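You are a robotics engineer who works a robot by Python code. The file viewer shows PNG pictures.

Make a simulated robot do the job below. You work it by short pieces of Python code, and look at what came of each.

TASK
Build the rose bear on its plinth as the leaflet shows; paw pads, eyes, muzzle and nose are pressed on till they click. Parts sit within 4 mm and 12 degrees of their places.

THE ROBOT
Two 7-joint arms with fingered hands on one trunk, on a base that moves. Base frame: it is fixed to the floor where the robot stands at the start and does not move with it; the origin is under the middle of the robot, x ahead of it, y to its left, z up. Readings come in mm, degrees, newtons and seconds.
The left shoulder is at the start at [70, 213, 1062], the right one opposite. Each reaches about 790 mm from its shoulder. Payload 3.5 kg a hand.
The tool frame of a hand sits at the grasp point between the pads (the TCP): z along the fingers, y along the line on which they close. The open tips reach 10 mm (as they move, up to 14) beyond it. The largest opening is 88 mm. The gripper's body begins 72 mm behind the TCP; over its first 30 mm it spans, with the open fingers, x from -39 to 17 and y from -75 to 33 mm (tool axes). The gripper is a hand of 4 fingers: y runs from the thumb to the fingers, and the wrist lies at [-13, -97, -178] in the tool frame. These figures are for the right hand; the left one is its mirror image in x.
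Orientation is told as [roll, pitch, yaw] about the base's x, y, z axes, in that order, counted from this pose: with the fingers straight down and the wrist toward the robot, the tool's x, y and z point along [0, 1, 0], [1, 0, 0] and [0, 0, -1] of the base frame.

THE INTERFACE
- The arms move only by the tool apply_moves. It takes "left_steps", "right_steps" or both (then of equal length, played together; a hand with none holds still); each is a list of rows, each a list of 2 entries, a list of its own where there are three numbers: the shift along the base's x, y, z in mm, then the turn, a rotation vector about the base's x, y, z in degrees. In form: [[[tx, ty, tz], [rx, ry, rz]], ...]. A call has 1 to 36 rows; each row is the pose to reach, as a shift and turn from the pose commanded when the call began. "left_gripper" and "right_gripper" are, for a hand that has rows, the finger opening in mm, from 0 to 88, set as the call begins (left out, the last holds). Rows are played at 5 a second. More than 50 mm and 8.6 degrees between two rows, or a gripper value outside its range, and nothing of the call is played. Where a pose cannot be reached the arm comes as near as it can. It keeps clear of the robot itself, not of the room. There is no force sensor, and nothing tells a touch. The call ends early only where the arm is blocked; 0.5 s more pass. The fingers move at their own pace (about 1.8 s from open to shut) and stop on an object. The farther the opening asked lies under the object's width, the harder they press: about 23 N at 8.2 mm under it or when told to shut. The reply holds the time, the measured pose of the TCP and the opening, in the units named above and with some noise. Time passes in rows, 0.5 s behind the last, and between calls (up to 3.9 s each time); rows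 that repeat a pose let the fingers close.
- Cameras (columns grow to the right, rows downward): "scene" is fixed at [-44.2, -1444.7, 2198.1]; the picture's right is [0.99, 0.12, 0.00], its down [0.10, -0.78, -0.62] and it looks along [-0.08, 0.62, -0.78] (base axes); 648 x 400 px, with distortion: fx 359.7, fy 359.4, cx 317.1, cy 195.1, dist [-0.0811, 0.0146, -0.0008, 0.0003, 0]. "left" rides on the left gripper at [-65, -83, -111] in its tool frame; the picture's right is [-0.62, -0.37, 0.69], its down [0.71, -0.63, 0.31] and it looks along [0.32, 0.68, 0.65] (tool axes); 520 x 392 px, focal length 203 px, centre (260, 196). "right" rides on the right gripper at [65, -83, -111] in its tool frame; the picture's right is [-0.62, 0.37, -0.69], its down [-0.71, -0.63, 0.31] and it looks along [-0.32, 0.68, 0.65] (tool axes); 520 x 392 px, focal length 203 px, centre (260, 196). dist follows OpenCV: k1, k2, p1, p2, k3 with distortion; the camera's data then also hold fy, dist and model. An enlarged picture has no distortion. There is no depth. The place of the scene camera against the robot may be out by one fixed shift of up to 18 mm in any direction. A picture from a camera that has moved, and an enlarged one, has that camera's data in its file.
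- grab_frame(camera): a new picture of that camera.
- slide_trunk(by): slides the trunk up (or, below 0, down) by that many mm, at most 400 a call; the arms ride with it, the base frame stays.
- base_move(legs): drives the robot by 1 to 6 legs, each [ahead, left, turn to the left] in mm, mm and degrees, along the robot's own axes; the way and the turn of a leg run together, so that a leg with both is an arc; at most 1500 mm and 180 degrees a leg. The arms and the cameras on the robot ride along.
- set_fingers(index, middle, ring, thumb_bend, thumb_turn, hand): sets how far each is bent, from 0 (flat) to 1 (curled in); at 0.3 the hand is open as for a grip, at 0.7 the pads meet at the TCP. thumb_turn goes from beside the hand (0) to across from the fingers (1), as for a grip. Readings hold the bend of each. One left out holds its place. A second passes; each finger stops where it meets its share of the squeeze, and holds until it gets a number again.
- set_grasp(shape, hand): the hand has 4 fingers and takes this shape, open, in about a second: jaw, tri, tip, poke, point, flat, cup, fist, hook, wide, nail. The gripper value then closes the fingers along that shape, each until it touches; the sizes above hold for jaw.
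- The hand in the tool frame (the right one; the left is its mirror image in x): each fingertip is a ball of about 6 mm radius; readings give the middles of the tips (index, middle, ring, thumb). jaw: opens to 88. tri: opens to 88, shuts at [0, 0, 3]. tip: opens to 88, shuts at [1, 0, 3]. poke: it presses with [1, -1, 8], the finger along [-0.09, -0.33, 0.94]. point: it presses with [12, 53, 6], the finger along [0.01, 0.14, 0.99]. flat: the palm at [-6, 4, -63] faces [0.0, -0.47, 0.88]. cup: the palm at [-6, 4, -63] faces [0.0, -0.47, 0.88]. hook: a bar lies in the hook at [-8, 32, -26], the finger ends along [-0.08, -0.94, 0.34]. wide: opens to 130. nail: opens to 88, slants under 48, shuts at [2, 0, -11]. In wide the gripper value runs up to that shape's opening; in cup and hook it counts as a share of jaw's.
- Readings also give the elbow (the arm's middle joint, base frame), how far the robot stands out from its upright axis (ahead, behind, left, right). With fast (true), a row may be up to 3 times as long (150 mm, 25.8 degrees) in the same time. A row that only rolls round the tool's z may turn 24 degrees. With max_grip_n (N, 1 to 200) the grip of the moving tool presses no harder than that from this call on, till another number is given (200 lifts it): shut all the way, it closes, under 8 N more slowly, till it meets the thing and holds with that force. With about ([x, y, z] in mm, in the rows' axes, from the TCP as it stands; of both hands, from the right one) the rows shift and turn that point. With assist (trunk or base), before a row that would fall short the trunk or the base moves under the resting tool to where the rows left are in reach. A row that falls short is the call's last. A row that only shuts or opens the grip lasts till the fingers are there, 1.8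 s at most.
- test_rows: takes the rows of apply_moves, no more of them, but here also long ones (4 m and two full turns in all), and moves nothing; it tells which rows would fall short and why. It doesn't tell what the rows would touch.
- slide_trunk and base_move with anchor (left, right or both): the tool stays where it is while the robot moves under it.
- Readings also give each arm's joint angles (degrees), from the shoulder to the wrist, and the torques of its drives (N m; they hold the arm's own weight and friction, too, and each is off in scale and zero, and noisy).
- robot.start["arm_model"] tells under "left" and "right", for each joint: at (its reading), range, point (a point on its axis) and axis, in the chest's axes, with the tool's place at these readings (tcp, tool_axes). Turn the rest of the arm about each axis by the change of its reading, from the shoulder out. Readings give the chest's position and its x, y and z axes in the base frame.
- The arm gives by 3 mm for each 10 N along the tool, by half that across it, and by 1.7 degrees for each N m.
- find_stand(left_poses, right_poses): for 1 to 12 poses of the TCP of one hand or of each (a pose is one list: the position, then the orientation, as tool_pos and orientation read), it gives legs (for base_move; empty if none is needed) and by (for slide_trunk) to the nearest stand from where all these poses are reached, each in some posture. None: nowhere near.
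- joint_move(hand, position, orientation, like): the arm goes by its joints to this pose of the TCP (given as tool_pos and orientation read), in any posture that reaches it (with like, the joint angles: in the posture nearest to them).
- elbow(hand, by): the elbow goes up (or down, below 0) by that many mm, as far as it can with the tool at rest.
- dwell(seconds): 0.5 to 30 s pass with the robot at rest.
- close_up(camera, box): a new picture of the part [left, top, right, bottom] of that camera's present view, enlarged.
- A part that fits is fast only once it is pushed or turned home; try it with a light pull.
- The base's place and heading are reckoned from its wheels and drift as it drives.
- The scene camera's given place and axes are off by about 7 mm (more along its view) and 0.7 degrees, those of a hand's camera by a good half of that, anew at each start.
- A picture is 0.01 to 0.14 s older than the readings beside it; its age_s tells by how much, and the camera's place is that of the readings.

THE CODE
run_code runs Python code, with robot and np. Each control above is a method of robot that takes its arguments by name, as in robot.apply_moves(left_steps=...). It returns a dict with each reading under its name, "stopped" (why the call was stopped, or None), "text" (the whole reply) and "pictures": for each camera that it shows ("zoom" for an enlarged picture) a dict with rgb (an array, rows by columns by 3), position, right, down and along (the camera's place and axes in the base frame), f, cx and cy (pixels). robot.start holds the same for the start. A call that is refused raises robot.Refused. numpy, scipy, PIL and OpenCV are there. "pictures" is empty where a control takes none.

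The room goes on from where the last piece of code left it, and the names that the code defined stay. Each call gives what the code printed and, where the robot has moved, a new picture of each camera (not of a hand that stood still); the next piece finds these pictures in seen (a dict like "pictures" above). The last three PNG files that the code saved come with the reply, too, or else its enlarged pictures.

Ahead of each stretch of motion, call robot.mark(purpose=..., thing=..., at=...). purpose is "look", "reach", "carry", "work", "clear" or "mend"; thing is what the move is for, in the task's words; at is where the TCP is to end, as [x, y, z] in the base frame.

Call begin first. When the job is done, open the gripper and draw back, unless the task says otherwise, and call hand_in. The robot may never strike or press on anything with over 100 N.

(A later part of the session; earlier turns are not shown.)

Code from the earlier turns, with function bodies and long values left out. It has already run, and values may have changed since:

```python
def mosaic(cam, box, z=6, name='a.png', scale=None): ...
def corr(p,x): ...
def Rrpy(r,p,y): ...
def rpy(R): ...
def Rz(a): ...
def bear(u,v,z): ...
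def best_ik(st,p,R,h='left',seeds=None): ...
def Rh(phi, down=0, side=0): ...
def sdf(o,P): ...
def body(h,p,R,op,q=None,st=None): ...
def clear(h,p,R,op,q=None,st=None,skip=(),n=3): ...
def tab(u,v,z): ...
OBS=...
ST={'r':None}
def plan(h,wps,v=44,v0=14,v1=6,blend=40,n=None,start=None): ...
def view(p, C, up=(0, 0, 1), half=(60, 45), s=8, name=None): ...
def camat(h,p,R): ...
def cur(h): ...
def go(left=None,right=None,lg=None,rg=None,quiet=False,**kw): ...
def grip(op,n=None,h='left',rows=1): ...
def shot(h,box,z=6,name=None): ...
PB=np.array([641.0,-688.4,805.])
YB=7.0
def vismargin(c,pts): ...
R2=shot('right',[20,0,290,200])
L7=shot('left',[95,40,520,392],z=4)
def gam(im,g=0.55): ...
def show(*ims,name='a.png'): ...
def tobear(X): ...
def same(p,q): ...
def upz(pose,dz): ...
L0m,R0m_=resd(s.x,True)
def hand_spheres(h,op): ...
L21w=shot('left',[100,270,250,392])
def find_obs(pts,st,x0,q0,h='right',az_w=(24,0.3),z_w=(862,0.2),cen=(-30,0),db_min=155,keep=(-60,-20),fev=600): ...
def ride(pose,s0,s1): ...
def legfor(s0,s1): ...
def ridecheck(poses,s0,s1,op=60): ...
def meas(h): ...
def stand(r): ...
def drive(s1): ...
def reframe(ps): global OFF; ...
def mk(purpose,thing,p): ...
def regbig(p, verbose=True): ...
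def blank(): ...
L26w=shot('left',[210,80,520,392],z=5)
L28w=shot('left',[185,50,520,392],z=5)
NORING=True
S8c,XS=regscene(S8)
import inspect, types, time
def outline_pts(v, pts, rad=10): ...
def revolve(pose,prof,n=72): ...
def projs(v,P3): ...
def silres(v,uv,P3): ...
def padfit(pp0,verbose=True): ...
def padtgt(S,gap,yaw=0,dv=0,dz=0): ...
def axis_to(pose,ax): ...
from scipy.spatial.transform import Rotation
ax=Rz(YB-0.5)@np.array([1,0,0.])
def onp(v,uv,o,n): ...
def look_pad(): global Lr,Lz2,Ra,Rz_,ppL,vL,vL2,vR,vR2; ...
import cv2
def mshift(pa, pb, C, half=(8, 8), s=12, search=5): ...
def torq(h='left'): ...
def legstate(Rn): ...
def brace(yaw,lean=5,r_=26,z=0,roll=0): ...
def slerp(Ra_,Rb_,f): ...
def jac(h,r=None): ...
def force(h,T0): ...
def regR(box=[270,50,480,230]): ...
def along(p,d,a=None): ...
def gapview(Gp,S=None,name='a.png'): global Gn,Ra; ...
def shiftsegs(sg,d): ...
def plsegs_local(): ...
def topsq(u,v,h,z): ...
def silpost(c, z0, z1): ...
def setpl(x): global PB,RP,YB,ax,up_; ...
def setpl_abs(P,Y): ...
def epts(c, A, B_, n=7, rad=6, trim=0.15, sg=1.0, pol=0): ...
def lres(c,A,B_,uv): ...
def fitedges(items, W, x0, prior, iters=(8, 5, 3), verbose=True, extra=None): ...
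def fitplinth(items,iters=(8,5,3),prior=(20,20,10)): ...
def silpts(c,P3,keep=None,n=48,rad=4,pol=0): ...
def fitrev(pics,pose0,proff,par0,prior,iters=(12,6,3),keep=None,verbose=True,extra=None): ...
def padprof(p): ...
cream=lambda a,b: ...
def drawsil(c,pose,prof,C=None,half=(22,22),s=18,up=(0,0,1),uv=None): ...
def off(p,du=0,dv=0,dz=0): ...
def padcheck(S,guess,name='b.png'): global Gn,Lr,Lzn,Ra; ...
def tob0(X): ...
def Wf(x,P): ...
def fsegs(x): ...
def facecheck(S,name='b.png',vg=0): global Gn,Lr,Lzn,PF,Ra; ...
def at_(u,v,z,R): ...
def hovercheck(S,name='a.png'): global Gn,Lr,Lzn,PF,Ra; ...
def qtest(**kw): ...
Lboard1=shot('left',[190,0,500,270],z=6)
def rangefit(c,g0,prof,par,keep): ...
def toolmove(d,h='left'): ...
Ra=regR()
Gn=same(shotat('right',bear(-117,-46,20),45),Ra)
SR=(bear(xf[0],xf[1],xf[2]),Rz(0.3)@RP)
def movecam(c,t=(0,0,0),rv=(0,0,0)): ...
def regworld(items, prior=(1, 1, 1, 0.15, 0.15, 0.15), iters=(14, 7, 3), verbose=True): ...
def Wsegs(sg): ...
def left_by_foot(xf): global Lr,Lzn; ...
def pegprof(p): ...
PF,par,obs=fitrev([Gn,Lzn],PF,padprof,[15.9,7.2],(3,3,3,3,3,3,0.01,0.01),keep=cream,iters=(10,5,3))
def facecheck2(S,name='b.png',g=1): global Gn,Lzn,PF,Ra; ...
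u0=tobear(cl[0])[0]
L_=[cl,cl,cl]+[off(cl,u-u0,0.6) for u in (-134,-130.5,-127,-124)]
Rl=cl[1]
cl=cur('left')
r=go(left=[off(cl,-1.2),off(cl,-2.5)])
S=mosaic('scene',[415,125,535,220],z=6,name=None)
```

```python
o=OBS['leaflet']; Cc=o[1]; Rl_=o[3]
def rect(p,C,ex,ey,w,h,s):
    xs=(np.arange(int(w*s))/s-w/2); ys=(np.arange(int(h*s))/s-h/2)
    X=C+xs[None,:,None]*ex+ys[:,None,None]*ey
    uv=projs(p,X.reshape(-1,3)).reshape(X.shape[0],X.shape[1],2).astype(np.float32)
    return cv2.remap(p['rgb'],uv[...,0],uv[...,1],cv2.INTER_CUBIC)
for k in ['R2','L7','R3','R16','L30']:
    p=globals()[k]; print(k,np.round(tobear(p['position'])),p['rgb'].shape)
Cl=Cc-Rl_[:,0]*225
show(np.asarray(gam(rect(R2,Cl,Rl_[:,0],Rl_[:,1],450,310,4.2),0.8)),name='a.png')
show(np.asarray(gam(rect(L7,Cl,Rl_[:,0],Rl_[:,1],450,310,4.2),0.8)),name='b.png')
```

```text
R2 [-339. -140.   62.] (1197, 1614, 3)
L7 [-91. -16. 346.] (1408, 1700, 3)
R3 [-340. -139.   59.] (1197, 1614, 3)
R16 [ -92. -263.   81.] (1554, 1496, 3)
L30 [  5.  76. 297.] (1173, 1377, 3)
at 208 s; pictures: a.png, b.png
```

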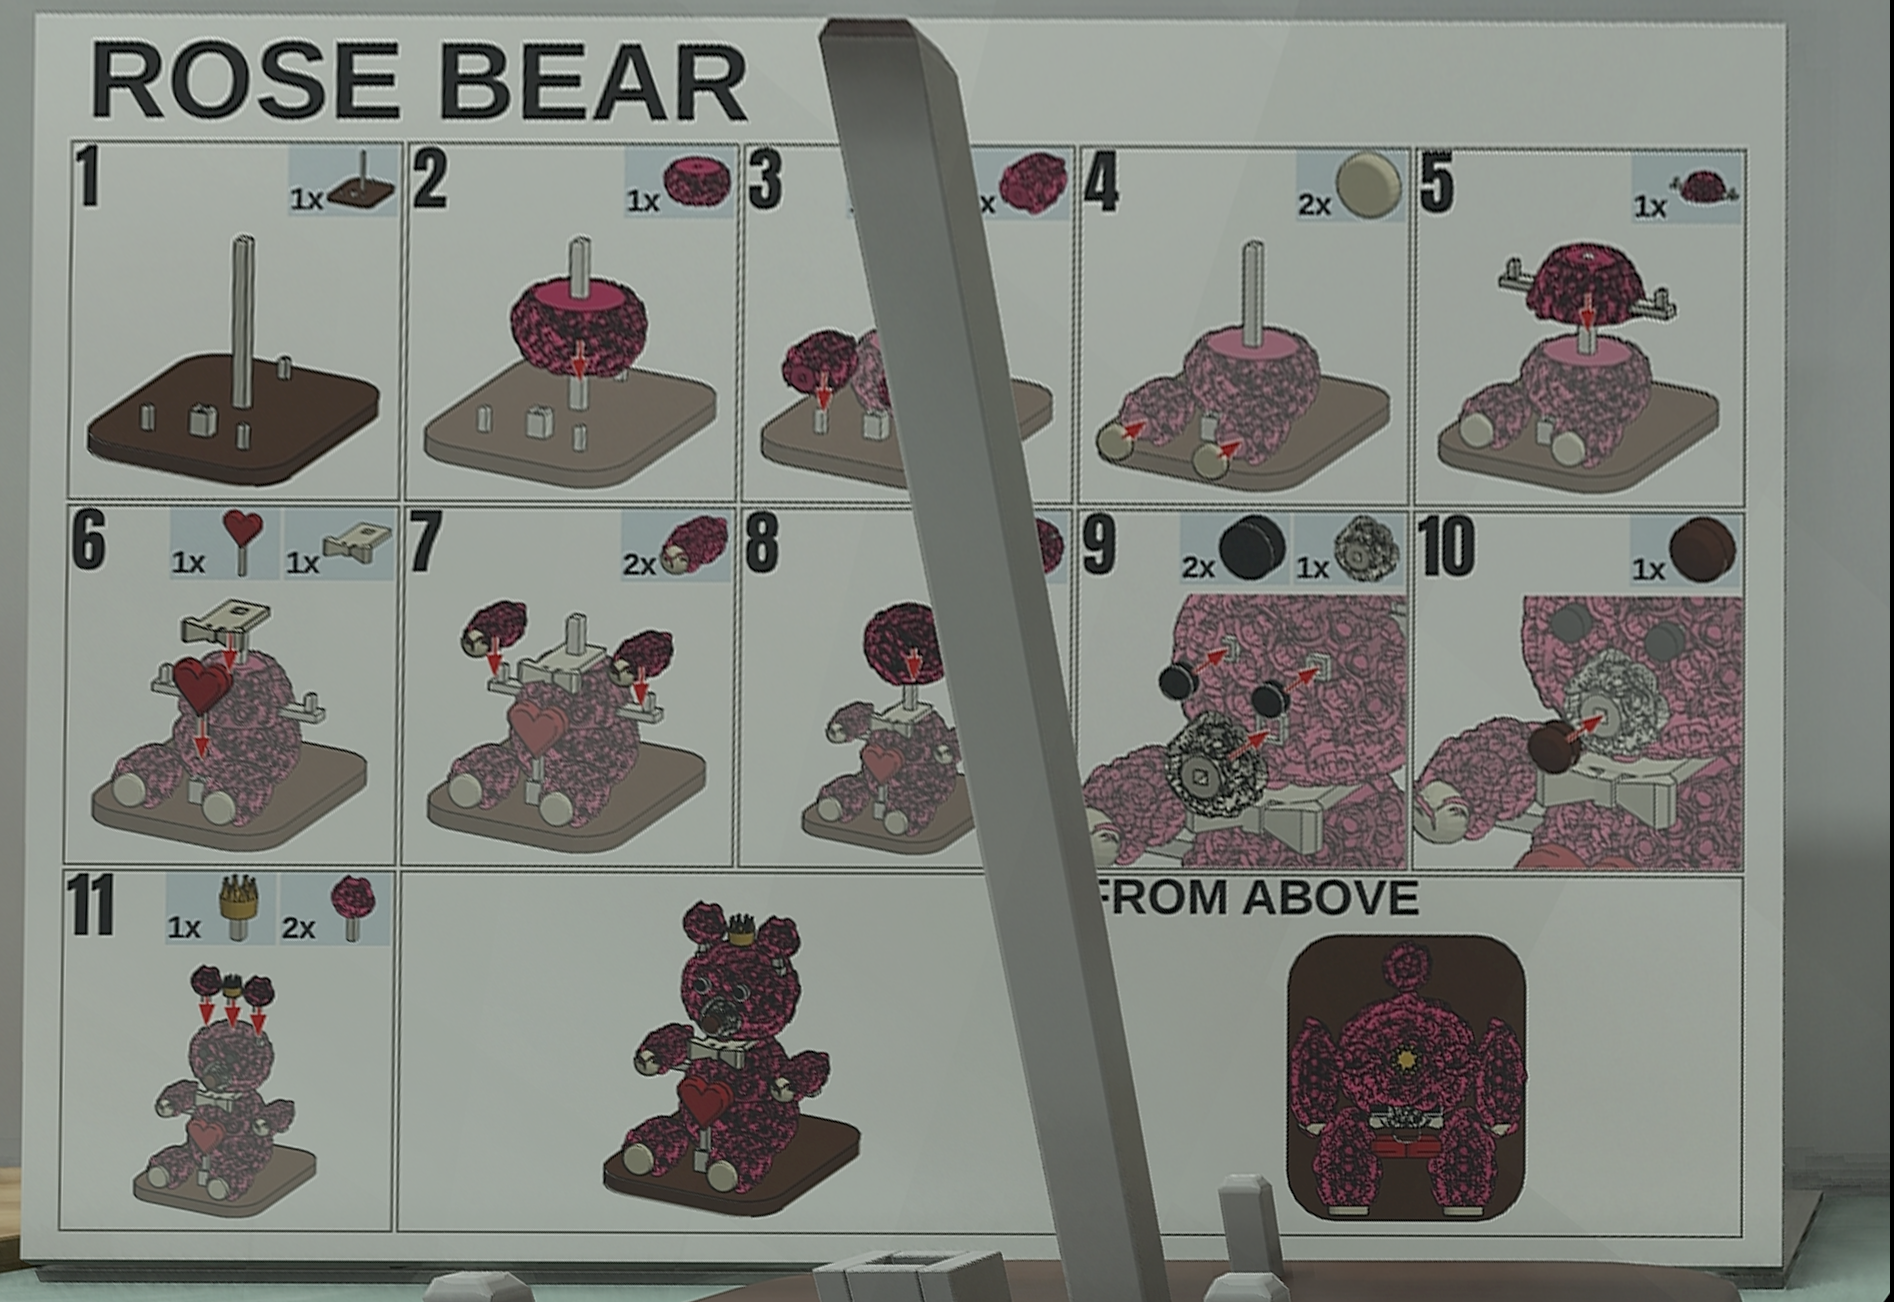

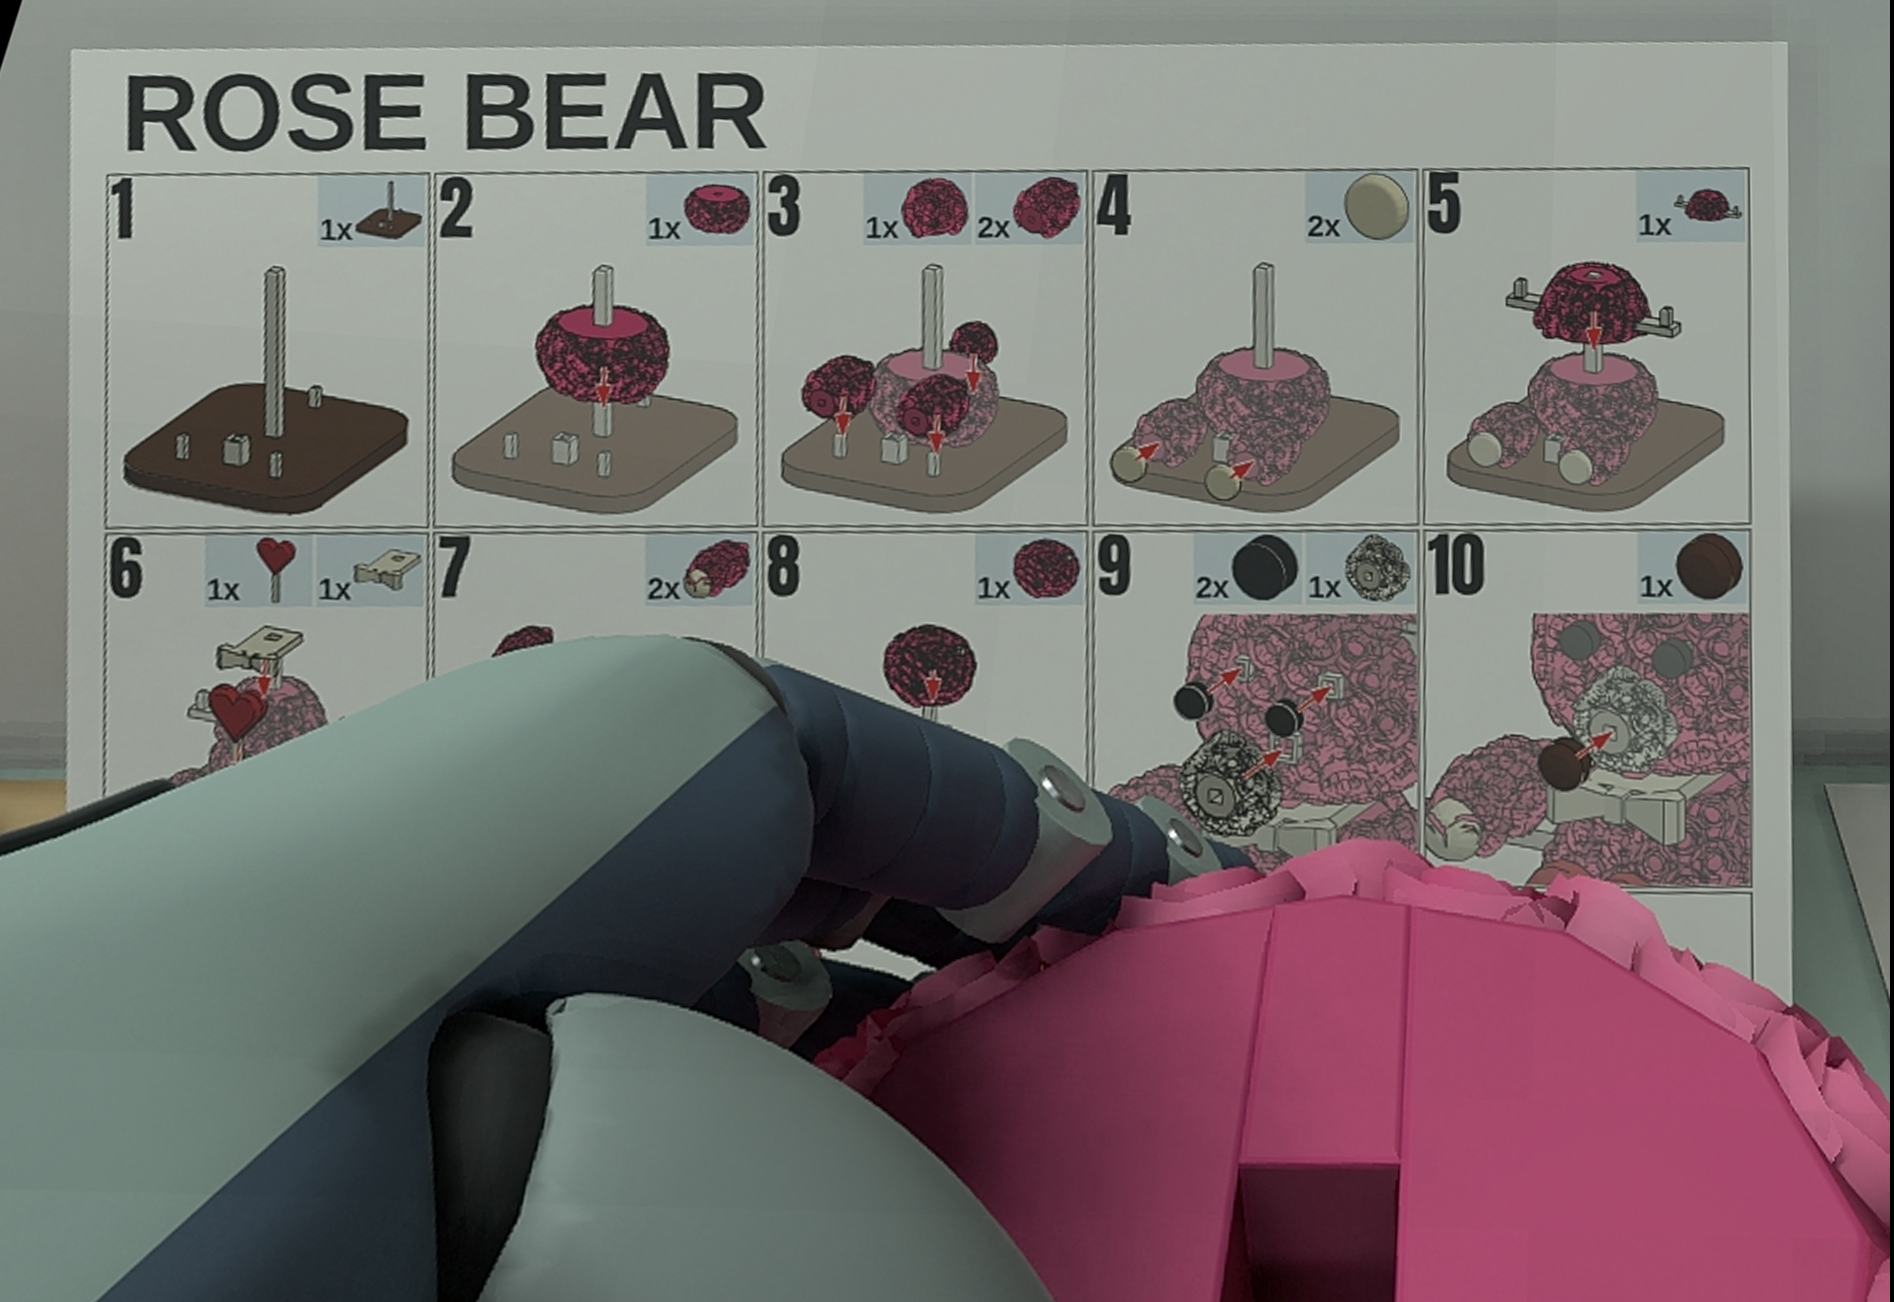

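```python
t0=time.time(); print(best_ik(stand(ST['r']),bear(0,0,100),Rrpy(-35,0,0))); print(time.time()-t0)
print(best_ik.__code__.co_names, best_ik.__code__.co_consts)
print(tab(0,0,0),tab(100,0,0),tab(0,100,0))
print(np.round(Rh(90,45),2), np.round(Rrpy(-35,0,0),2))
for k in ('chest','bar','heart','collar','head','arm1','arm2','crown'): print(k,OBS[k])
Sx=corr(S,XS)
ims=[]
for c in (Sx,L0m,R0m_,L26w,L28w,L21w):
    v=view(c,np.array([698,-87,812.]),half=(95,65),s=3.3); ims.append(np.asarray(gam(v['rgb'],0.7)))
show(np.vstack([np.hstack(ims[:3]),np.hstack(ims[3:])]),name='a.png')
```

```text
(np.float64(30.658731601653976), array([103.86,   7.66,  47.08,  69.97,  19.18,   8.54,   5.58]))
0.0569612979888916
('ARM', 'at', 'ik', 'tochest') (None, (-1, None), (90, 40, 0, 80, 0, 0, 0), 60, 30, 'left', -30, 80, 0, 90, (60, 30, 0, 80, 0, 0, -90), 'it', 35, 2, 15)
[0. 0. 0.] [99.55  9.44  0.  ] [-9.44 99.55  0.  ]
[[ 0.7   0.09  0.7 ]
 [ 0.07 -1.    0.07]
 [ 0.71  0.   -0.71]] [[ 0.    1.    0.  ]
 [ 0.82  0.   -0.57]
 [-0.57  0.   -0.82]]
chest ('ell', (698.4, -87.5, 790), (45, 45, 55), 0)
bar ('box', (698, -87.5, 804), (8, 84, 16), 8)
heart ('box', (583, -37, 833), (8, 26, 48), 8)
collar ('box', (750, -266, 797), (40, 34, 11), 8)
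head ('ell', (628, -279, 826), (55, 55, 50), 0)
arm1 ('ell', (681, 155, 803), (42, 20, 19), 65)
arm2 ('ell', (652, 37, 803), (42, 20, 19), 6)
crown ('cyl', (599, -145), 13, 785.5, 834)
at 208 s; pictures: a.png
```

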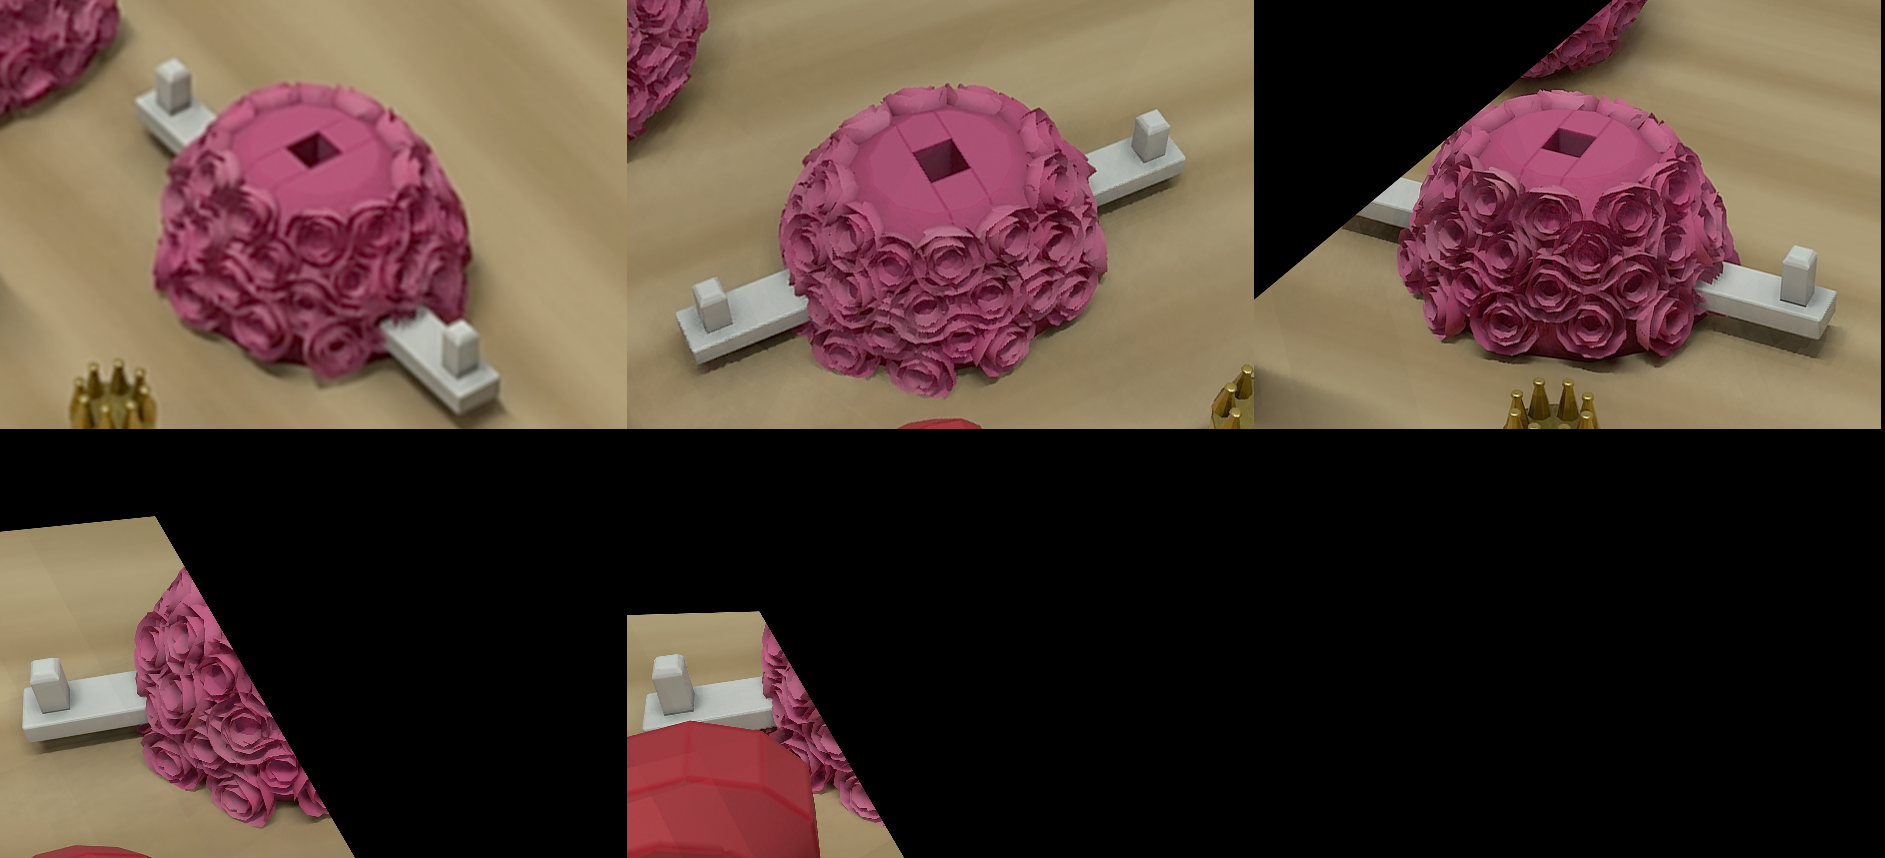

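```python
def fam(pick,psi,place,Rs,hover):
    out=[]
    for nm,R in Rs:
        out.append((nm,[(np.array(pick,float),Rz(psi-YB)@R),(bear(*place),R),(bear(place[0],place[1],hover),R)]))
    return out
RY=lambda roll,yaw,pitch=0: Rz(YB+yaw)@Rrpy(roll,pitch,0)
FAM={
'arm1':fam((672,135,805),65,(-25,74,95),[(d,Rh(90,d)) for d in (90,70,50)],150),
'arm2':fam((632,35,805),6,(-25,-74,95),[(d,Rh(90,d)) for d in (70,55,40)],150),
'arm1R':fam((672,135,805),65,(-25,-74,95),[(d,Rh(90,d)) for d in (90,70,50)],150),
'arm2L':fam((632,35,805),6,(-25,74,95),[(d,Rh(90,d)) for d in (70,55,40)],150),
'chest':fam((698,-87,810),7.6,(0,0,83),[(y,RY(-35,y)) for y in (0,20,-20)],185),
'heart':fam((583,-37,866),8,(-69.6,0,77),[(d,Rh(90,d)) for d in (60,45,75)],120),
'collar':fam((742,-268,799),7,(-24,0,117),[(d,Rh(90,d)) for d in (90,70)],170),
'head':fam((628,-279,832),75,(0,0,160),[(y,RY(0,y)) for y in (-90,-70,-45)],210),
'ear':fam((563,145,843),8,(0,40,225),[(y,RY(y,0)) for y in (0,20)],255),
}
def famscore(st,f,good=15):
    best=(-1,None)
    for nm,ps in f:
        m=99
        for p,R in ps:
            m=min(m,best_ik(st,p,R)[0])
            if m<=best[0] or m<0: break
        if m>best[0]: best=(round(float(m)),nm)
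        if m>=good: break
    return best
t0=time.time()
for st_ in [(122,-334,-44.5),(110,-300,-30),(110,-380,-30),(110,-300,-15),(120,-380,-15),(120,-450,-30),(110,-380,-45),(60,-300,-25)]:
    s4=st_+(1137,)
    print(st_,{k:famscore(s4,f) for k,f in FAM.items()},round(time.time()-t0))
```

```text
(122, -334, -44.5) {'arm1': (16, 70), 'arm2': (6, 40), 'arm1R': (16, 70), 'arm2L': (6, 40), 'chest': (19, 20), 'heart': (6, 45), 'collar': (25, 90), 'head': (6, -45), 'ear': (1, 0)} 6
(110, -300, -30) {'arm1': (28, 90), 'arm2': (-1, None), 'arm1R': (-1, None), 'arm2L': (24, 70), 'chest': (15, 0), 'heart': (13, 75), 'collar': (14, 90), 'head': (12, -90), 'ear': (-1, None)} 11
(110, -380, -30) {'arm1': (28, 90), 'arm2': (14, 70), 'arm1R': (15, 90), 'arm2L': (18, 70), 'chest': (27, 0), 'heart': (18, 75), 'collar': (29, 90), 'head': (15, -45), 'ear': (6, 0)} 16
(110, -300, -15) {'arm1': (7, 50), 'arm2': (-1, None), 'arm1R': (-1, None), 'arm2L': (9, 40), 'chest': (-1, None), 'heart': (-1, None), 'collar': (-1, None), 'head': (-1, None), 'ear': (-1, None)} 25
(120, -380, -15) {'arm1': (22, 90), 'arm2': (-1, None), 'arm1R': (-1, None), 'arm2L': (20, 70), 'chest': (18, -20), 'heart': (10, 45), 'collar': (9, 70), 'head': (7, -70), 'ear': (-1, None)} 32
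(120, -450, -30) {'arm1': (27, 70), 'arm2': (12, 70), 'arm1R': (25, 70), 'arm2L': (12, 70), 'chest': (28, 0), 'heart': (10, 75), 'collar': (41, 90), 'head': (12, -90), 'ear': (14, 0)} 37
(110, -380, -45) {'arm1': (20, 90), 'arm2': (6, 40), 'arm1R': (20, 90), 'arm2L': (6, 40), 'chest': (18, 20), 'heart': (0, 75), 'collar': (27, 90), 'head': (6, -90), 'ear': (7, 0)} 42
(60, -300, -25) {'arm1': (18, 90), 'arm2': (-1, None), 'arm1R': (-1, None), 'arm2L': (18, 70), 'chest': (13, -20), 'heart': (4, 60), 'collar': (0, 70), 'head': (-1, None), 'ear': (-1, None)} 49
at 208 s; pictures: none, as the robot has not moved
```

```python
F2={
'face':[(ph_,[(bear(-55,20,175),Rh(ph_,0)),(bear(-55,-20,175),Rh(ph_,0)),(bear(-100,0,144),Rh(ph_,0))]) for ph_ in (90,60,120,30,0)],
'eyepick':[(y,[(np.array([484,-9,806.]),Rrpy(0,0,y)),(np.array([491,-68,806.]),Rrpy(0,0,y))]) for y in (8,-20,30,-50)],
'muzpick':[(y,[(np.array([505,-145,812.]),Rrpy(0,0,y))]) for y in (8,-22,38,-82)],
'nosepick':[(y,[(np.array([510,-226,806.]),Rrpy(0,0,y))]) for y in (8,-22,38,-82,-50)],
'ear':FAM['ear']+fam((563,145,843),8,(0,-40,225),[(100+y,RY(y,0)) for y in (0,-20)],255),
'crown':fam((599,-145,822),8,(0,0,222),[(y,RY(0,y)) for y in (0,-45,-90)],250)}
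def headbrace(yaw,lean=0,roll=0,z=172):
    R=Rz(YB+yaw)@Rrpy(roll,-lean,0); return (bear(48,0,z)-R@np.array([-9,71,-11]),R)
for st_ in [(110,-380,-30,1137),(115,-410,-30,1137),(90,-420,-28,1137),(90,-420,-28,1200),(60,-450,-22,1137),(60,-450,-22,1200)]:
    print(st_,{k:famscore(st_,f) for k,f in F2.items()},[round(float(best_ik(st_,*headbrace(y),'right')[0])) for y in (35,50,70)])
    if st_[3]==1137 and st_[1]<-400: print('   ',{k:famscore(st_,f) for k,f in FAM.items()})
```

```text
(110, -380, -30, 1137) {'face': (16, 120), 'eyepick': (14, -50), 'muzpick': (22, -82), 'nosepick': (14, -82), 'ear': (6, 0), 'crown': (21, -45)} [18, 21, -1]
(115, -410, -30, 1137) {'face': (14, 120), 'eyepick': (10, -50), 'muzpick': (21, -82), 'nosepick': (15, -82), 'ear': (12, 0), 'crown': (24, -45)} [25, 22, -1]
    {'arm1': (22, 90), 'arm2': (12, 70), 'arm1R': (21, 90), 'arm2L': (12, 70), 'chest': (29, 0), 'heart': (15, 75), 'collar': (34, 90), 'head': (13, -45), 'ear': (12, 0)}
(90, -420, -28, 1137) {'face': (18, 120), 'eyepick': (15, -20), 'muzpick': (28, -82), 'nosepick': (21, -82), 'ear': (11, 0), 'crown': (27, -45)} [24, 21, -1]
    {'arm1': (19, 90), 'arm2': (18, 70), 'arm1R': (19, 90), 'arm2L': (23, 70), 'chest': (30, 0), 'heart': (18, 75), 'collar': (33, 90), 'head': (17, -90), 'ear': (11, 0)}
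(90, -420, -28, 1200) {'face': (24, 120), 'eyepick': (21, 8), 'muzpick': (19, -22), 'nosepick': (29, -82), 'ear': (16, 80), 'crown': (27, -45)} [23, 20, -1]
(60, -450, -22, 1137) {'face': (23, 120), 'eyepick': (19, 8), 'muzpick': (19, -22), 'nosepick': (25, -82), 'ear': (12, 80), 'crown': (22, -45)} [16, 24, -1]
    {'arm1': (33, 70), 'arm2': (14, 55), 'arm1R': (14, 50), 'arm2L': (36, 70), 'chest': (30, 0), 'heart': (20, 60), 'collar': (28, 90), 'head': (27, -90), 'ear': (9, 0)}
(60, -450, -22, 1200) {'face': (27, 120), 'eyepick': (28, 8), 'muzpick': (19, 8), 'nosepick': (19, -22), 'ear': (13, 80), 'crown': (23, -45)} [15, 22, -1]
at 208 s; pictures: none, as the robot has not moved
```

```python
def famall(st,f): return [(nm,[round(float(best_ik(st,p,R)[0])) for p,R in ps]) for nm,ps in f]
for st_ in [(60,-450,-22,1150),(60,-440,-26,1150)]:
    print(st_)
    for k,f in list(FAM.items())+list(F2.items()): print('  ',k,famall(st_,f))
```

```text
(60, -450, -22, 1150)
   arm1 [(90, [-1, 38, 40]), (70, [30, 36, 38]), (50, [36, 30, 33])]
   arm2 [(70, [35, 14, 15]), (55, [26, 14, 14]), (40, [19, 13, 14])]
   arm1R [(90, [-1, 11, 12]), (70, [30, 14, 15]), (50, [36, 14, 14])]
   arm2L [(70, [35, 36, 38]), (55, [26, 32, 34]), (40, [19, 27, 30])]
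   chest [(0, [52, 30, 32]), (20, [32, 19, 19]), (-20, [33, 37, 40])]
   heart [(60, [21, 23, 24]), (45, [13, 21, 22]), (75, [22, 26, 27])]
   collar [(90, [35, 27, 28]), (70, [62, 26, 27])]
   head [(-90, [29, 27, 27]), (-70, [27, 27, 27]), (-45, [30, 23, 23])]
   ear [(0, [29, 10, 9]), (20, [31, -1, -1])]
   face [(90, [9, 12, 13]), (60, [12, 11, 8]), (120, [26, 27, 29]), (30, [-1, 3, -1]), (0, [-1, -1, -1])]
   eyepick [(8, [31, 21]), (-20, [26, 30]), (30, [24, 16]), (-50, [25, 29])]
   muzpick [(8, [13]), (-22, [20]), (38, [10]), (-82, [28])]
   nosepick [(8, [7]), (-22, [13]), (38, [9]), (-82, [27]), (-50, [21])]
   ear [(0, [29, 10, 9]), (20, [31, -1, -1]), (100, [29, -1, -1]), (80, [18, 13, 12])]
   crown [(0, [26, -1, -1]), (-45, [27, 23, 23]), (-90, [29, 27, 26])]
(60, -440, -26, 1150)
   arm1 [(90, [-1, 42, 44]), (70, [31, 39, 41]), (50, [35, 33, 35])]
   arm2 [(70, [28, 17, 18]), (55, [24, 16, 17]), (40, [21, 16, 16])]
   arm1R [(90, [-1, 17, 18]), (70, [31, 17, 18]), (50, [35, 16, 17])]
   arm2L [(70, [28, 39, 41]), (55, [24, 34, 37]), (40, [21, 29, 32])]
   chest [(0, [33, 33, 35]), (20, [32, 21, 22]), (-20, [40, 41, 43])]
   heart [(60, [16, 25, 27]), (45, [8, 22, 23]), (75, [21, 29, 30])]
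   collar [(90, [43, 31, 32]), (70, [62, 29, 30])]
   head [(-90, [26, 31, 31]), (-70, [25, 31, 31]), (-45, [28, 27, 27])]
   ear [(0, [29, 13, 12]), (20, [32, -1, -1])]
   face [(90, [-1, 14, -1]), (60, [10, 15, 6]), (120, [24, 25, 27]), (30, [-1, 1, -1]), (0, [-1, -1, -1])]
   eyepick [(8, [30, 20]), (-20, [21, 26]), (30, [23, 16]), (-50, [20, 26])]
   muzpick [(8, [11]), (-22, [19]), (38, [8]), (-82, [29])]
   nosepick [(8, [6]), (-22, [11]), (38, [7]), (-82, [28]), (-50, [20])]
   ear [(0, [29, 13, 12]), (20, [32, -1, -1]), (100, [29, -1, -1]), (80, [21, 17, 16])]
   crown [(0, [25, 4, 3]), (-45, [28, 27, 26]), (-90, [25, 31, 31])]
at 208 s; pictures: none, as the robot has not moved
```

```python
def fkq(h,q,st):
    am=robot.start['arm_model'][h]; R=np.eye(3); t=np.zeros(3); pts=[]
    for a,p,d in zip(am['axis'],am['point'],np.array(q)-np.array(am['at'])):
        a=R@np.array(a); p=R@np.array(p)+t; pts.append(p)
        Rj=Rotation.from_rotvec(a/np.linalg.norm(a)*np.radians(d)).as_matrix(); R=Rj@R; t=Rj@(t-p)+p
    tcp=R@np.array(am['tcp'])+t; Rt=R@np.array(am['tool_axes']).T
    Rs=Rz(st[2]); o=np.array([st[0],st[1],st[3]])
    return Rs@tcp+o,Rs@Rt,[Rs@p+o for p in pts]
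st=stand(ST['r'])
p,R,_=fkq('right',ST['r']['right_joint angles'],st); print(p-meas('right')[0],np.degrees(Rotation.from_matrix(R@meas('right')[1].T).as_rotvec()))
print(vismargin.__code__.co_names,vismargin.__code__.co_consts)
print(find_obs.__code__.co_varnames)
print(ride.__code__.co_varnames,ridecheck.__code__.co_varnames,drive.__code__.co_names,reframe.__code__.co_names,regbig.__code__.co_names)
print(vismargin(camat('right',*cur('right')),[SR[0],bear(0,0,150),bear(0,-30,65)]))
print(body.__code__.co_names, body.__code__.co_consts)
print(hand_spheres('left',40))
```

```text
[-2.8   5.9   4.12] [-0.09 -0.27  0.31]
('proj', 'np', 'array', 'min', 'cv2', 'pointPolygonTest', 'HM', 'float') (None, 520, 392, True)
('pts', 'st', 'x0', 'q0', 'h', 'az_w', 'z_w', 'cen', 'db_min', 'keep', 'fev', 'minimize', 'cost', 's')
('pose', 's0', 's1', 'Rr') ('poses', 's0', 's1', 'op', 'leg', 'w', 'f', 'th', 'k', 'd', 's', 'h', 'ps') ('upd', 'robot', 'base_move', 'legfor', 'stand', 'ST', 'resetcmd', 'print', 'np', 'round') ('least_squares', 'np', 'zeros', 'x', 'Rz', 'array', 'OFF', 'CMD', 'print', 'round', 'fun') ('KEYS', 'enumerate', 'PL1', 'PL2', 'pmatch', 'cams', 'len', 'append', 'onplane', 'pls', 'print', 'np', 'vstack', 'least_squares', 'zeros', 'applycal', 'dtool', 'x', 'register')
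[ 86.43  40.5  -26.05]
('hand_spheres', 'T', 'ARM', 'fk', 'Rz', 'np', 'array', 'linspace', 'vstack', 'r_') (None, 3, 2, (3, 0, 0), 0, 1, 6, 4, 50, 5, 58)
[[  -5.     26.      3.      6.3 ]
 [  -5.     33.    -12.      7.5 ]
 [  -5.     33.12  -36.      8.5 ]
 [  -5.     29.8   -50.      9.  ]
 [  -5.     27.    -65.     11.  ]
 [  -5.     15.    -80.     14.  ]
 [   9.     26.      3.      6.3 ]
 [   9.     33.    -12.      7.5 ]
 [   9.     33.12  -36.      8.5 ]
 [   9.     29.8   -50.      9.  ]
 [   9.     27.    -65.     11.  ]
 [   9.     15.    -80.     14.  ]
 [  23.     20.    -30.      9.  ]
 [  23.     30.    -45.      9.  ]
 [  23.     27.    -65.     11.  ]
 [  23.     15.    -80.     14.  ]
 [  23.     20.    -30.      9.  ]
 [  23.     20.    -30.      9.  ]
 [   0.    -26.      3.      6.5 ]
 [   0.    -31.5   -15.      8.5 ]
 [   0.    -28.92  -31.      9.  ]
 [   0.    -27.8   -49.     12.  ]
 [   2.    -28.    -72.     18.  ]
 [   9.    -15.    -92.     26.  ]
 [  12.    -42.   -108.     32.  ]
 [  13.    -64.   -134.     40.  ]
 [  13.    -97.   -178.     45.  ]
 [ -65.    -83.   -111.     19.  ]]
at 208 s; pictures: none, as the robot has not moved
```

```python
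from scipy.optimize import minimize
SS=(60,-445,-24,1137)
def sphw(h,p,R,op):
    s=hand_spheres(h,op); return p+s[:,:3]@R.T,s[:,3]
RNG={h:np.array(robot.start['arm_model'][h]['range']) for h in ('left','right')}
def obscost(q,st,pts,zc,az,ret=False,dist=300):
    global NORING
    p,R,J=fkq('right',q,st); c=camat('right',p,R); cb=tobear(c['position'])
    nr=NORING; NORING=False
    P,rr=sphw('right',p,R,88); NORING=nr
    arm=np.array([J[3]+(J[5]-J[3])*f for f in np.linspace(0,1,5)]); P=np.r_[P,arm]; rr=np.r_[rr,[50]*5]
    cl_=min((sdf(OBS[k],P)-rr).min() for k in ('table','press','presspin','plinth','leaflet','legR','pad2'))
    Pb=(P-PB)@Rz(YB); vmax=(Pb[:,1]+rr).max()
    mg=min((q-RNG['right'][:,0]).min(),(RNG['right'][:,1]-q).min()); vm=vismargin(c,pts).min()
    a=np.degrees(np.arctan2(-cb[1],-cb[0])); d=np.hypot(cb[0],cb[1])
    elb=(J[3]-np.array([st[0],st[1],0]))[:2]; de=np.linalg.norm(elb)
    if ret: return dict(cam=np.round(cb),az=round(a),d=round(d),clr=round(cl_),vmax=round(vmax),mg=round(mg),vis=round(vm),tcp=np.round(tobear(p)),elb=round(de),px=np.round(projs(c,pts[:1])[0])),(p,R)
    return (max(0,25-cl_)**2*.5+max(0,22-mg)**2*.5+max(0,22-vm)**2*.3+max(0,vmax+140)**2*.2+((cb[2]-zc)*.25)**2+((a-az)*.25)**2+((d-dist)*.04)**2+max(0,300-de)**2*.05)
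pts=[bear(0,0,120),bear(0,0,260),bear(0,74,90),bear(0,-74,85),bear(-70,0,45),bear(-70,0,140),bear(0,130,200),bear(-50,74,100),bear(45,-74,100)]
res_=[]
for q0 in ([49.5,31.7,122.4,34,-40,-90,-105],[60,20,60,60,-30,-60,-100],[40,30,20,70,0,-40,-60],[30,30,60,60,20,-80,-60]):
    s=minimize(obscost,q0,args=(SS,pts,45,45),method='Powell',options=dict(maxfev=2500,xtol=.3,ftol=1e-3))
    print(round(s.fun,1),np.round(s.x),obscost(s.x,SS,pts,45,45,True)[0]); res_.append((s.fun,s.x))
```

```text
20.9 [  52.   50.  103.   59.   -9.  -66. -129.] {'cam': array([-324., -222.,   45.]), 'az': 34, 'd': 393, 'clr': 25, 'vmax': -140, 'mg': 43, 'vis': 22, 'tcp': array([-180., -179.,   71.]), 'elb': 483, 'px': array([226., 176.])}
44.4 [ 69.  53.  60.  62. -25. -53. -87.] {'cam': array([-379., -212.,   46.]), 'az': 29, 'd': 434, 'clr': 25, 'vmax': -150, 'mg': 59, 'vis': 22, 'tcp': array([-244., -181.,  -19.]), 'elb': 498, 'px': array([288.,  94.])}
269.6 [ 73.  29. -42.  40.  -9. -53. -51.] {'cam': array([-559., -349.,   46.]), 'az': 32, 'd': 659, 'clr': 288, 'vmax': -127, 'mg': 38, 'vis': 15, 'tcp': array([-652., -436.,  -39.]), 'elb': 477, 'px': array([168., 334.])}
16.9 [  36.   57.  120.   79.  -18.  -37. -150.] {'cam': array([-305., -211.,   47.]), 'az': 35, 'd': 371, 'clr': 37, 'vmax': -137, 'mg': 22, 'vis': 22, 'tcp': array([-166., -221.,  109.]), 'elb': 484, 'px': array([193.,  96.])}
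at 208 s; pictures: none, as the robot has not moved
```

```python
s=minimize(lambda q:obscost(q,SS,pts,45,45)+max(0,30-min((q-RNG['right'][:,0]).min(),(RNG['right'][:,1]-q).min()))**2*.3,[44,53,112,68,-13,-52,-138],method='Powell',options=dict(maxfev=3000,xtol=.2,ftol=1e-4))
info,OBSP=obscost(s.x,SS,pts,45,45,True); print(s.x.round(),info)
CH=np.array([698.4,-87.5,789.])
Rch=Rz(7.6)@Rrpy(-28,0,0)
chg=(CH+[0,0,20]-Rch@np.array([1.5,-1,2]),Rch)
print('grasp clear',clear('left',*chg,88,skip=('chest',),n=4))
st=stand(ST['r']); print(st)
Ltr=ride(upz(chg,125),SS,st); Rtr=ride(OBSP,SS,st)
print(Ltr[0],rpy(Ltr[1]),tobear(Rtr[0]),legfor(st,SS))
print(ridecheck({'left':Ltr,'right':Rtr},st,SS,op=88))
cl=cur('left'); cr=cur('right')
okL=None
for mx,my,mz,f in [(560,-350,950,0.6),(590,-350,945,0.6),(600,-380,945,0.55),(540,-350,950,0.6)]:
    wps=[off(cl,-14),off(cl,-50,40,14),(bear(-150,200,95),slerp(cl[1],Ltr[1],0.25)),(np.array([mx,my,mz]),slerp(cl[1],Ltr[1],f)),Ltr]
    p_=[cl]+plan('left',wps,v=44,v0=8,v1=12,blend=50)
    cs=[clear('left',p,R,88 if i>6 else 26+10*i,skip=('pad2','legR'),n=1)[0] for i,(p,R) in enumerate(p_)]
    ok=qtest(left=p_); print(mx,my,mz,f,len(p_),min(cs[3:]),cs[:4],ok)
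    if ok[0]: okL=p_; break
wr=[upz(cr,22),off(cr,-25,-35,60),(bear(-110,-150,135),slerp(cr[1],Rtr[1],0.5)),Rtr]
pr=plan('right',wr,v=40,v0=8,v1=8,blend=40); print(len(pr),qtest(right=pr))
for p,R in pr: print(np.round(tobear(p)),clear('right',p,R,88,n=2))
blank()
```

```text
[  53.   49.  100.   69.  -22.  -40. -144.] {'cam': array([-256., -197.,   47.]), 'az': 38, 'd': 323, 'clr': 27, 'vmax': -139, 'mg': 28, 'vis': 42, 'tcp': array([-114., -187.,  103.]), 'elb': 483, 'px': array([212., 117.])}
grasp clear [(6.4, 'bar', 12), (12.8, 'board', 6), (16.3, 'heart', 25), (18.3, 'table', 6)]
(np.float64(0.7956123346364903), np.float64(-526.7524810162469), np.float64(-12.247929408202095), 1136.6)
[554.07 -46.75 936.47] [-28.     0.    19.35] [ -92.36 -159.73  102.93] [30.9, 96.3, -11.8]
ride [30.9, 96.3, -11.8] {'left': (43.3, 'heart', 6), 'right': (17.7, 'presspin', 18), 'base u': 18}
{'left': (43.3, 'heart', 6), 'right': (17.7, 'presspin', 18), 'base u': 18}
560 -350 950 0.6 25 (26.5, 'pad1', 0) [(9.2, 'plinth', 1), (9.3, 'plinth', 0), (16.8, 'plinth', 0), (35.2, 'pad1', 18)] (True, 'test: every row is in reach')
15 (True, 'test: every row is in reach')
[-58. -59.  62.] [(-9.5, 'belly', 6), (14.3, 'post', 7)]
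[-59. -62.  78.] [(5.5, 'belly', 6), (17.6, 'post', 7)]
[-73. -82. 100.] [(37.5, 'belly', 6), (40.4, 'pad2', 18)]
[-85. -99. 116.] [(45.5, 'presspin', 18), (61.6, 'pad2', 0)]
[ -91. -111.  120.] [(43.7, 'presspin', 18), (58.3, 'pad2', 0)]
[ -96. -122.  125.] [(43.8, 'presspin', 18), (56.0, 'pad2', 0)]
[-102. -134.  129.] [(46.0, 'presspin', 18), (55.2, 'pad2', 0)]
[-107. -144.  132.] [(48.6, 'presspin', 18), (56.7, 'pad2', 0)]
[-107. -151.  131.] [(45.6, 'presspin', 18), (58.1, 'pad2', 0)]
[-104. -153.  124.] [(37.3, 'presspin', 18), (54.0, 'press', 18)]
[-101. -155.  118.] [(29.5, 'presspin', 18), (45.1, 'press', 18)]
[ -97. -157.  111.] [(23.5, 'presspin', 18), (36.7, 'press', 18)]
[ -94. -159.  107.] [(20.2, 'presspin', 18), (31.1, 'press', 18)]
[ -93. -159.  104.] [(18.5, 'presspin', 18), (28.2, 'press', 18)]
[ -92. -160.  103.] [(17.7, 'presspin', 18), (26.7, 'press', 18)]
at 208 s; pictures: scene, a.png
```

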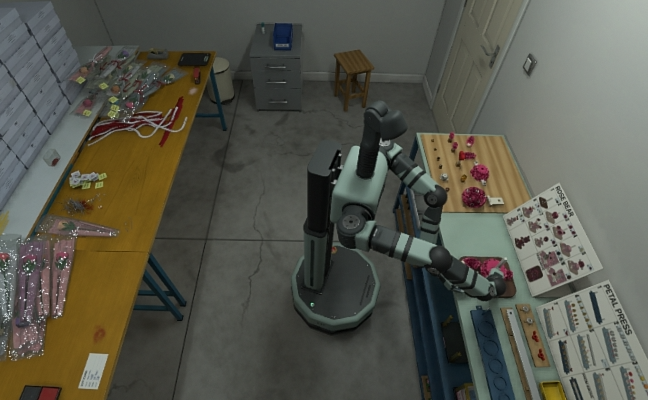

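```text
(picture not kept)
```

```python
Gh=same(shot('right',[0,130,170,340],z=6),Ra)
tl=meas('left')
def toolimg(p,tool,x0,ys=(-70,60),zs=(-110,20),s=7):
    C=tool[0]+tool[1]@np.array([x0,np.mean(ys),np.mean(zs)])
    im=np.asarray(gam(rect(p,C,tool[1][:,2],tool[1][:,1],zs[1]-zs[0],ys[1]-ys[0],s),0.7)).copy()
    for z in range(-110,21,10):
        cv2.line(im,(int((z-zs[0])*s),0),(int((z-zs[0])*s),12),(255,255,0),1); cv2.putText(im,str(z),(int((z-zs[0])*s)+2,24),0,0.45,(255,255,0),1)
    for y in range(-70,61,10):
        cv2.line(im,(0,int((y-ys[0])*s)),(12,int((y-ys[0])*s)),(255,255,0),1); cv2.putText(im,str(y),(14,int((y-ys[0])*s)+4),0,0.45,(255,255,0),1)
    return im
show(toolimg(Gh,tl,29),toolimg(Gh,tl,14),name='a.png')
```

```text
at 208 s; pictures: a.png
```

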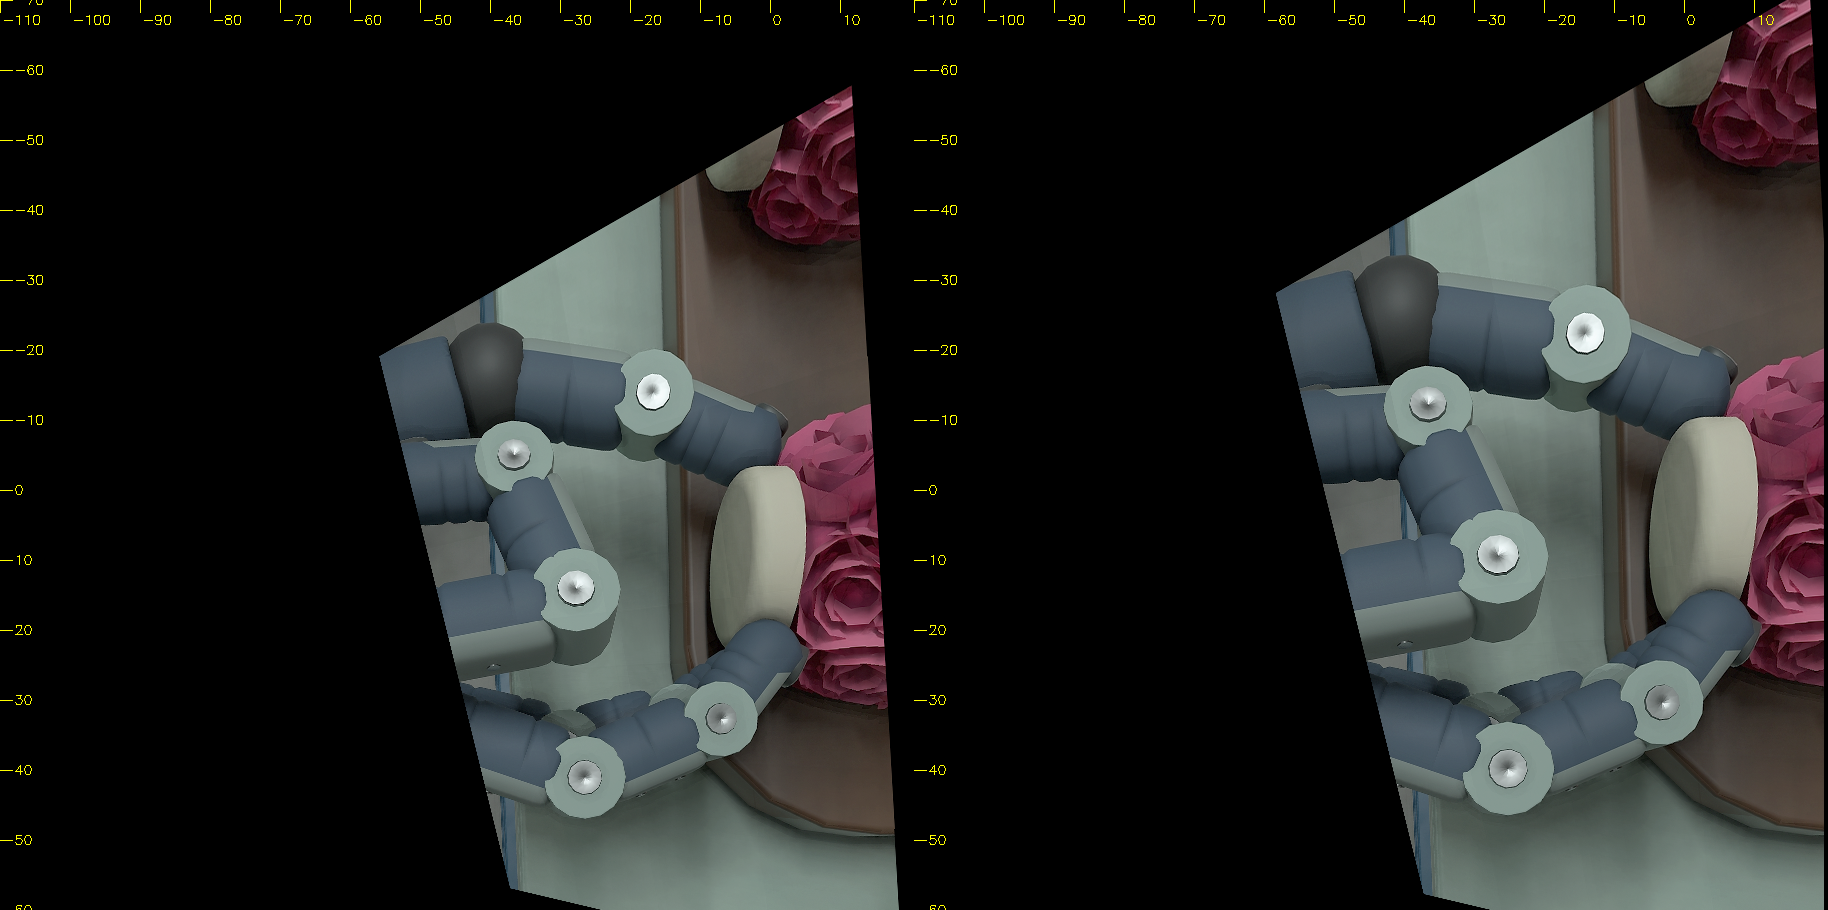

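```python
wr=[upz(cr,22),off(cr,-25,-35,60),(bear(-105,-140,135),slerp(cr[1],Rtr[1],0.5)),upz(Rtr,22)]
pr=[cr]+plan('right',wr,v=40,v0=8,v1=8,blend=40)
pr=pr+[pr[-1]]*(len(okL)-len(pr))
print(qtest(left=okL,right=pr), ridecheck({'left':Ltr,'right':upz(Rtr,22)},st,SS,op=100))
mk('clear','paw pad',Ltr[0])
r=go(left=okL,right=pr,lg=45)
Rtest=shot('right',[0,0,520,392],z=2); show(np.asarray(gam(Rtest['rgb'],0.7)),name='a.png')
```

```text
ride [30.9, 96.3, -11.8] {'left': (48.5, 'heart', 6), 'right': (25.7, 'presspin', 18), 'base u': 18}
(True, 'test: every row is in reach') {'left': (48.5, 'heart', 6), 'right': (25.7, 'presspin', 18), 'base u': 18}
t 215.6 left [554.92 -46.47 936.6 ] [-27.8, 0.0, 18.8] err [0.85 0.29 0.13] [ 0.19  0.07 -0.1 ] open 45.2 q [136, 44, -57, 80, -57, -6, 6] chest 1139.8
t 215.6 right [ 575.18 -851.63  920.7 ] [-59.5, -42.1, 84.9] err [-2.25 -0.27 -0.71] [-0.16  0.24 -0.17] open 87.9 q [84, 36, 26, 58, -76, -10, -104] chest 1139.8
at 216 s; pictures: scene, right, left, a.png
```

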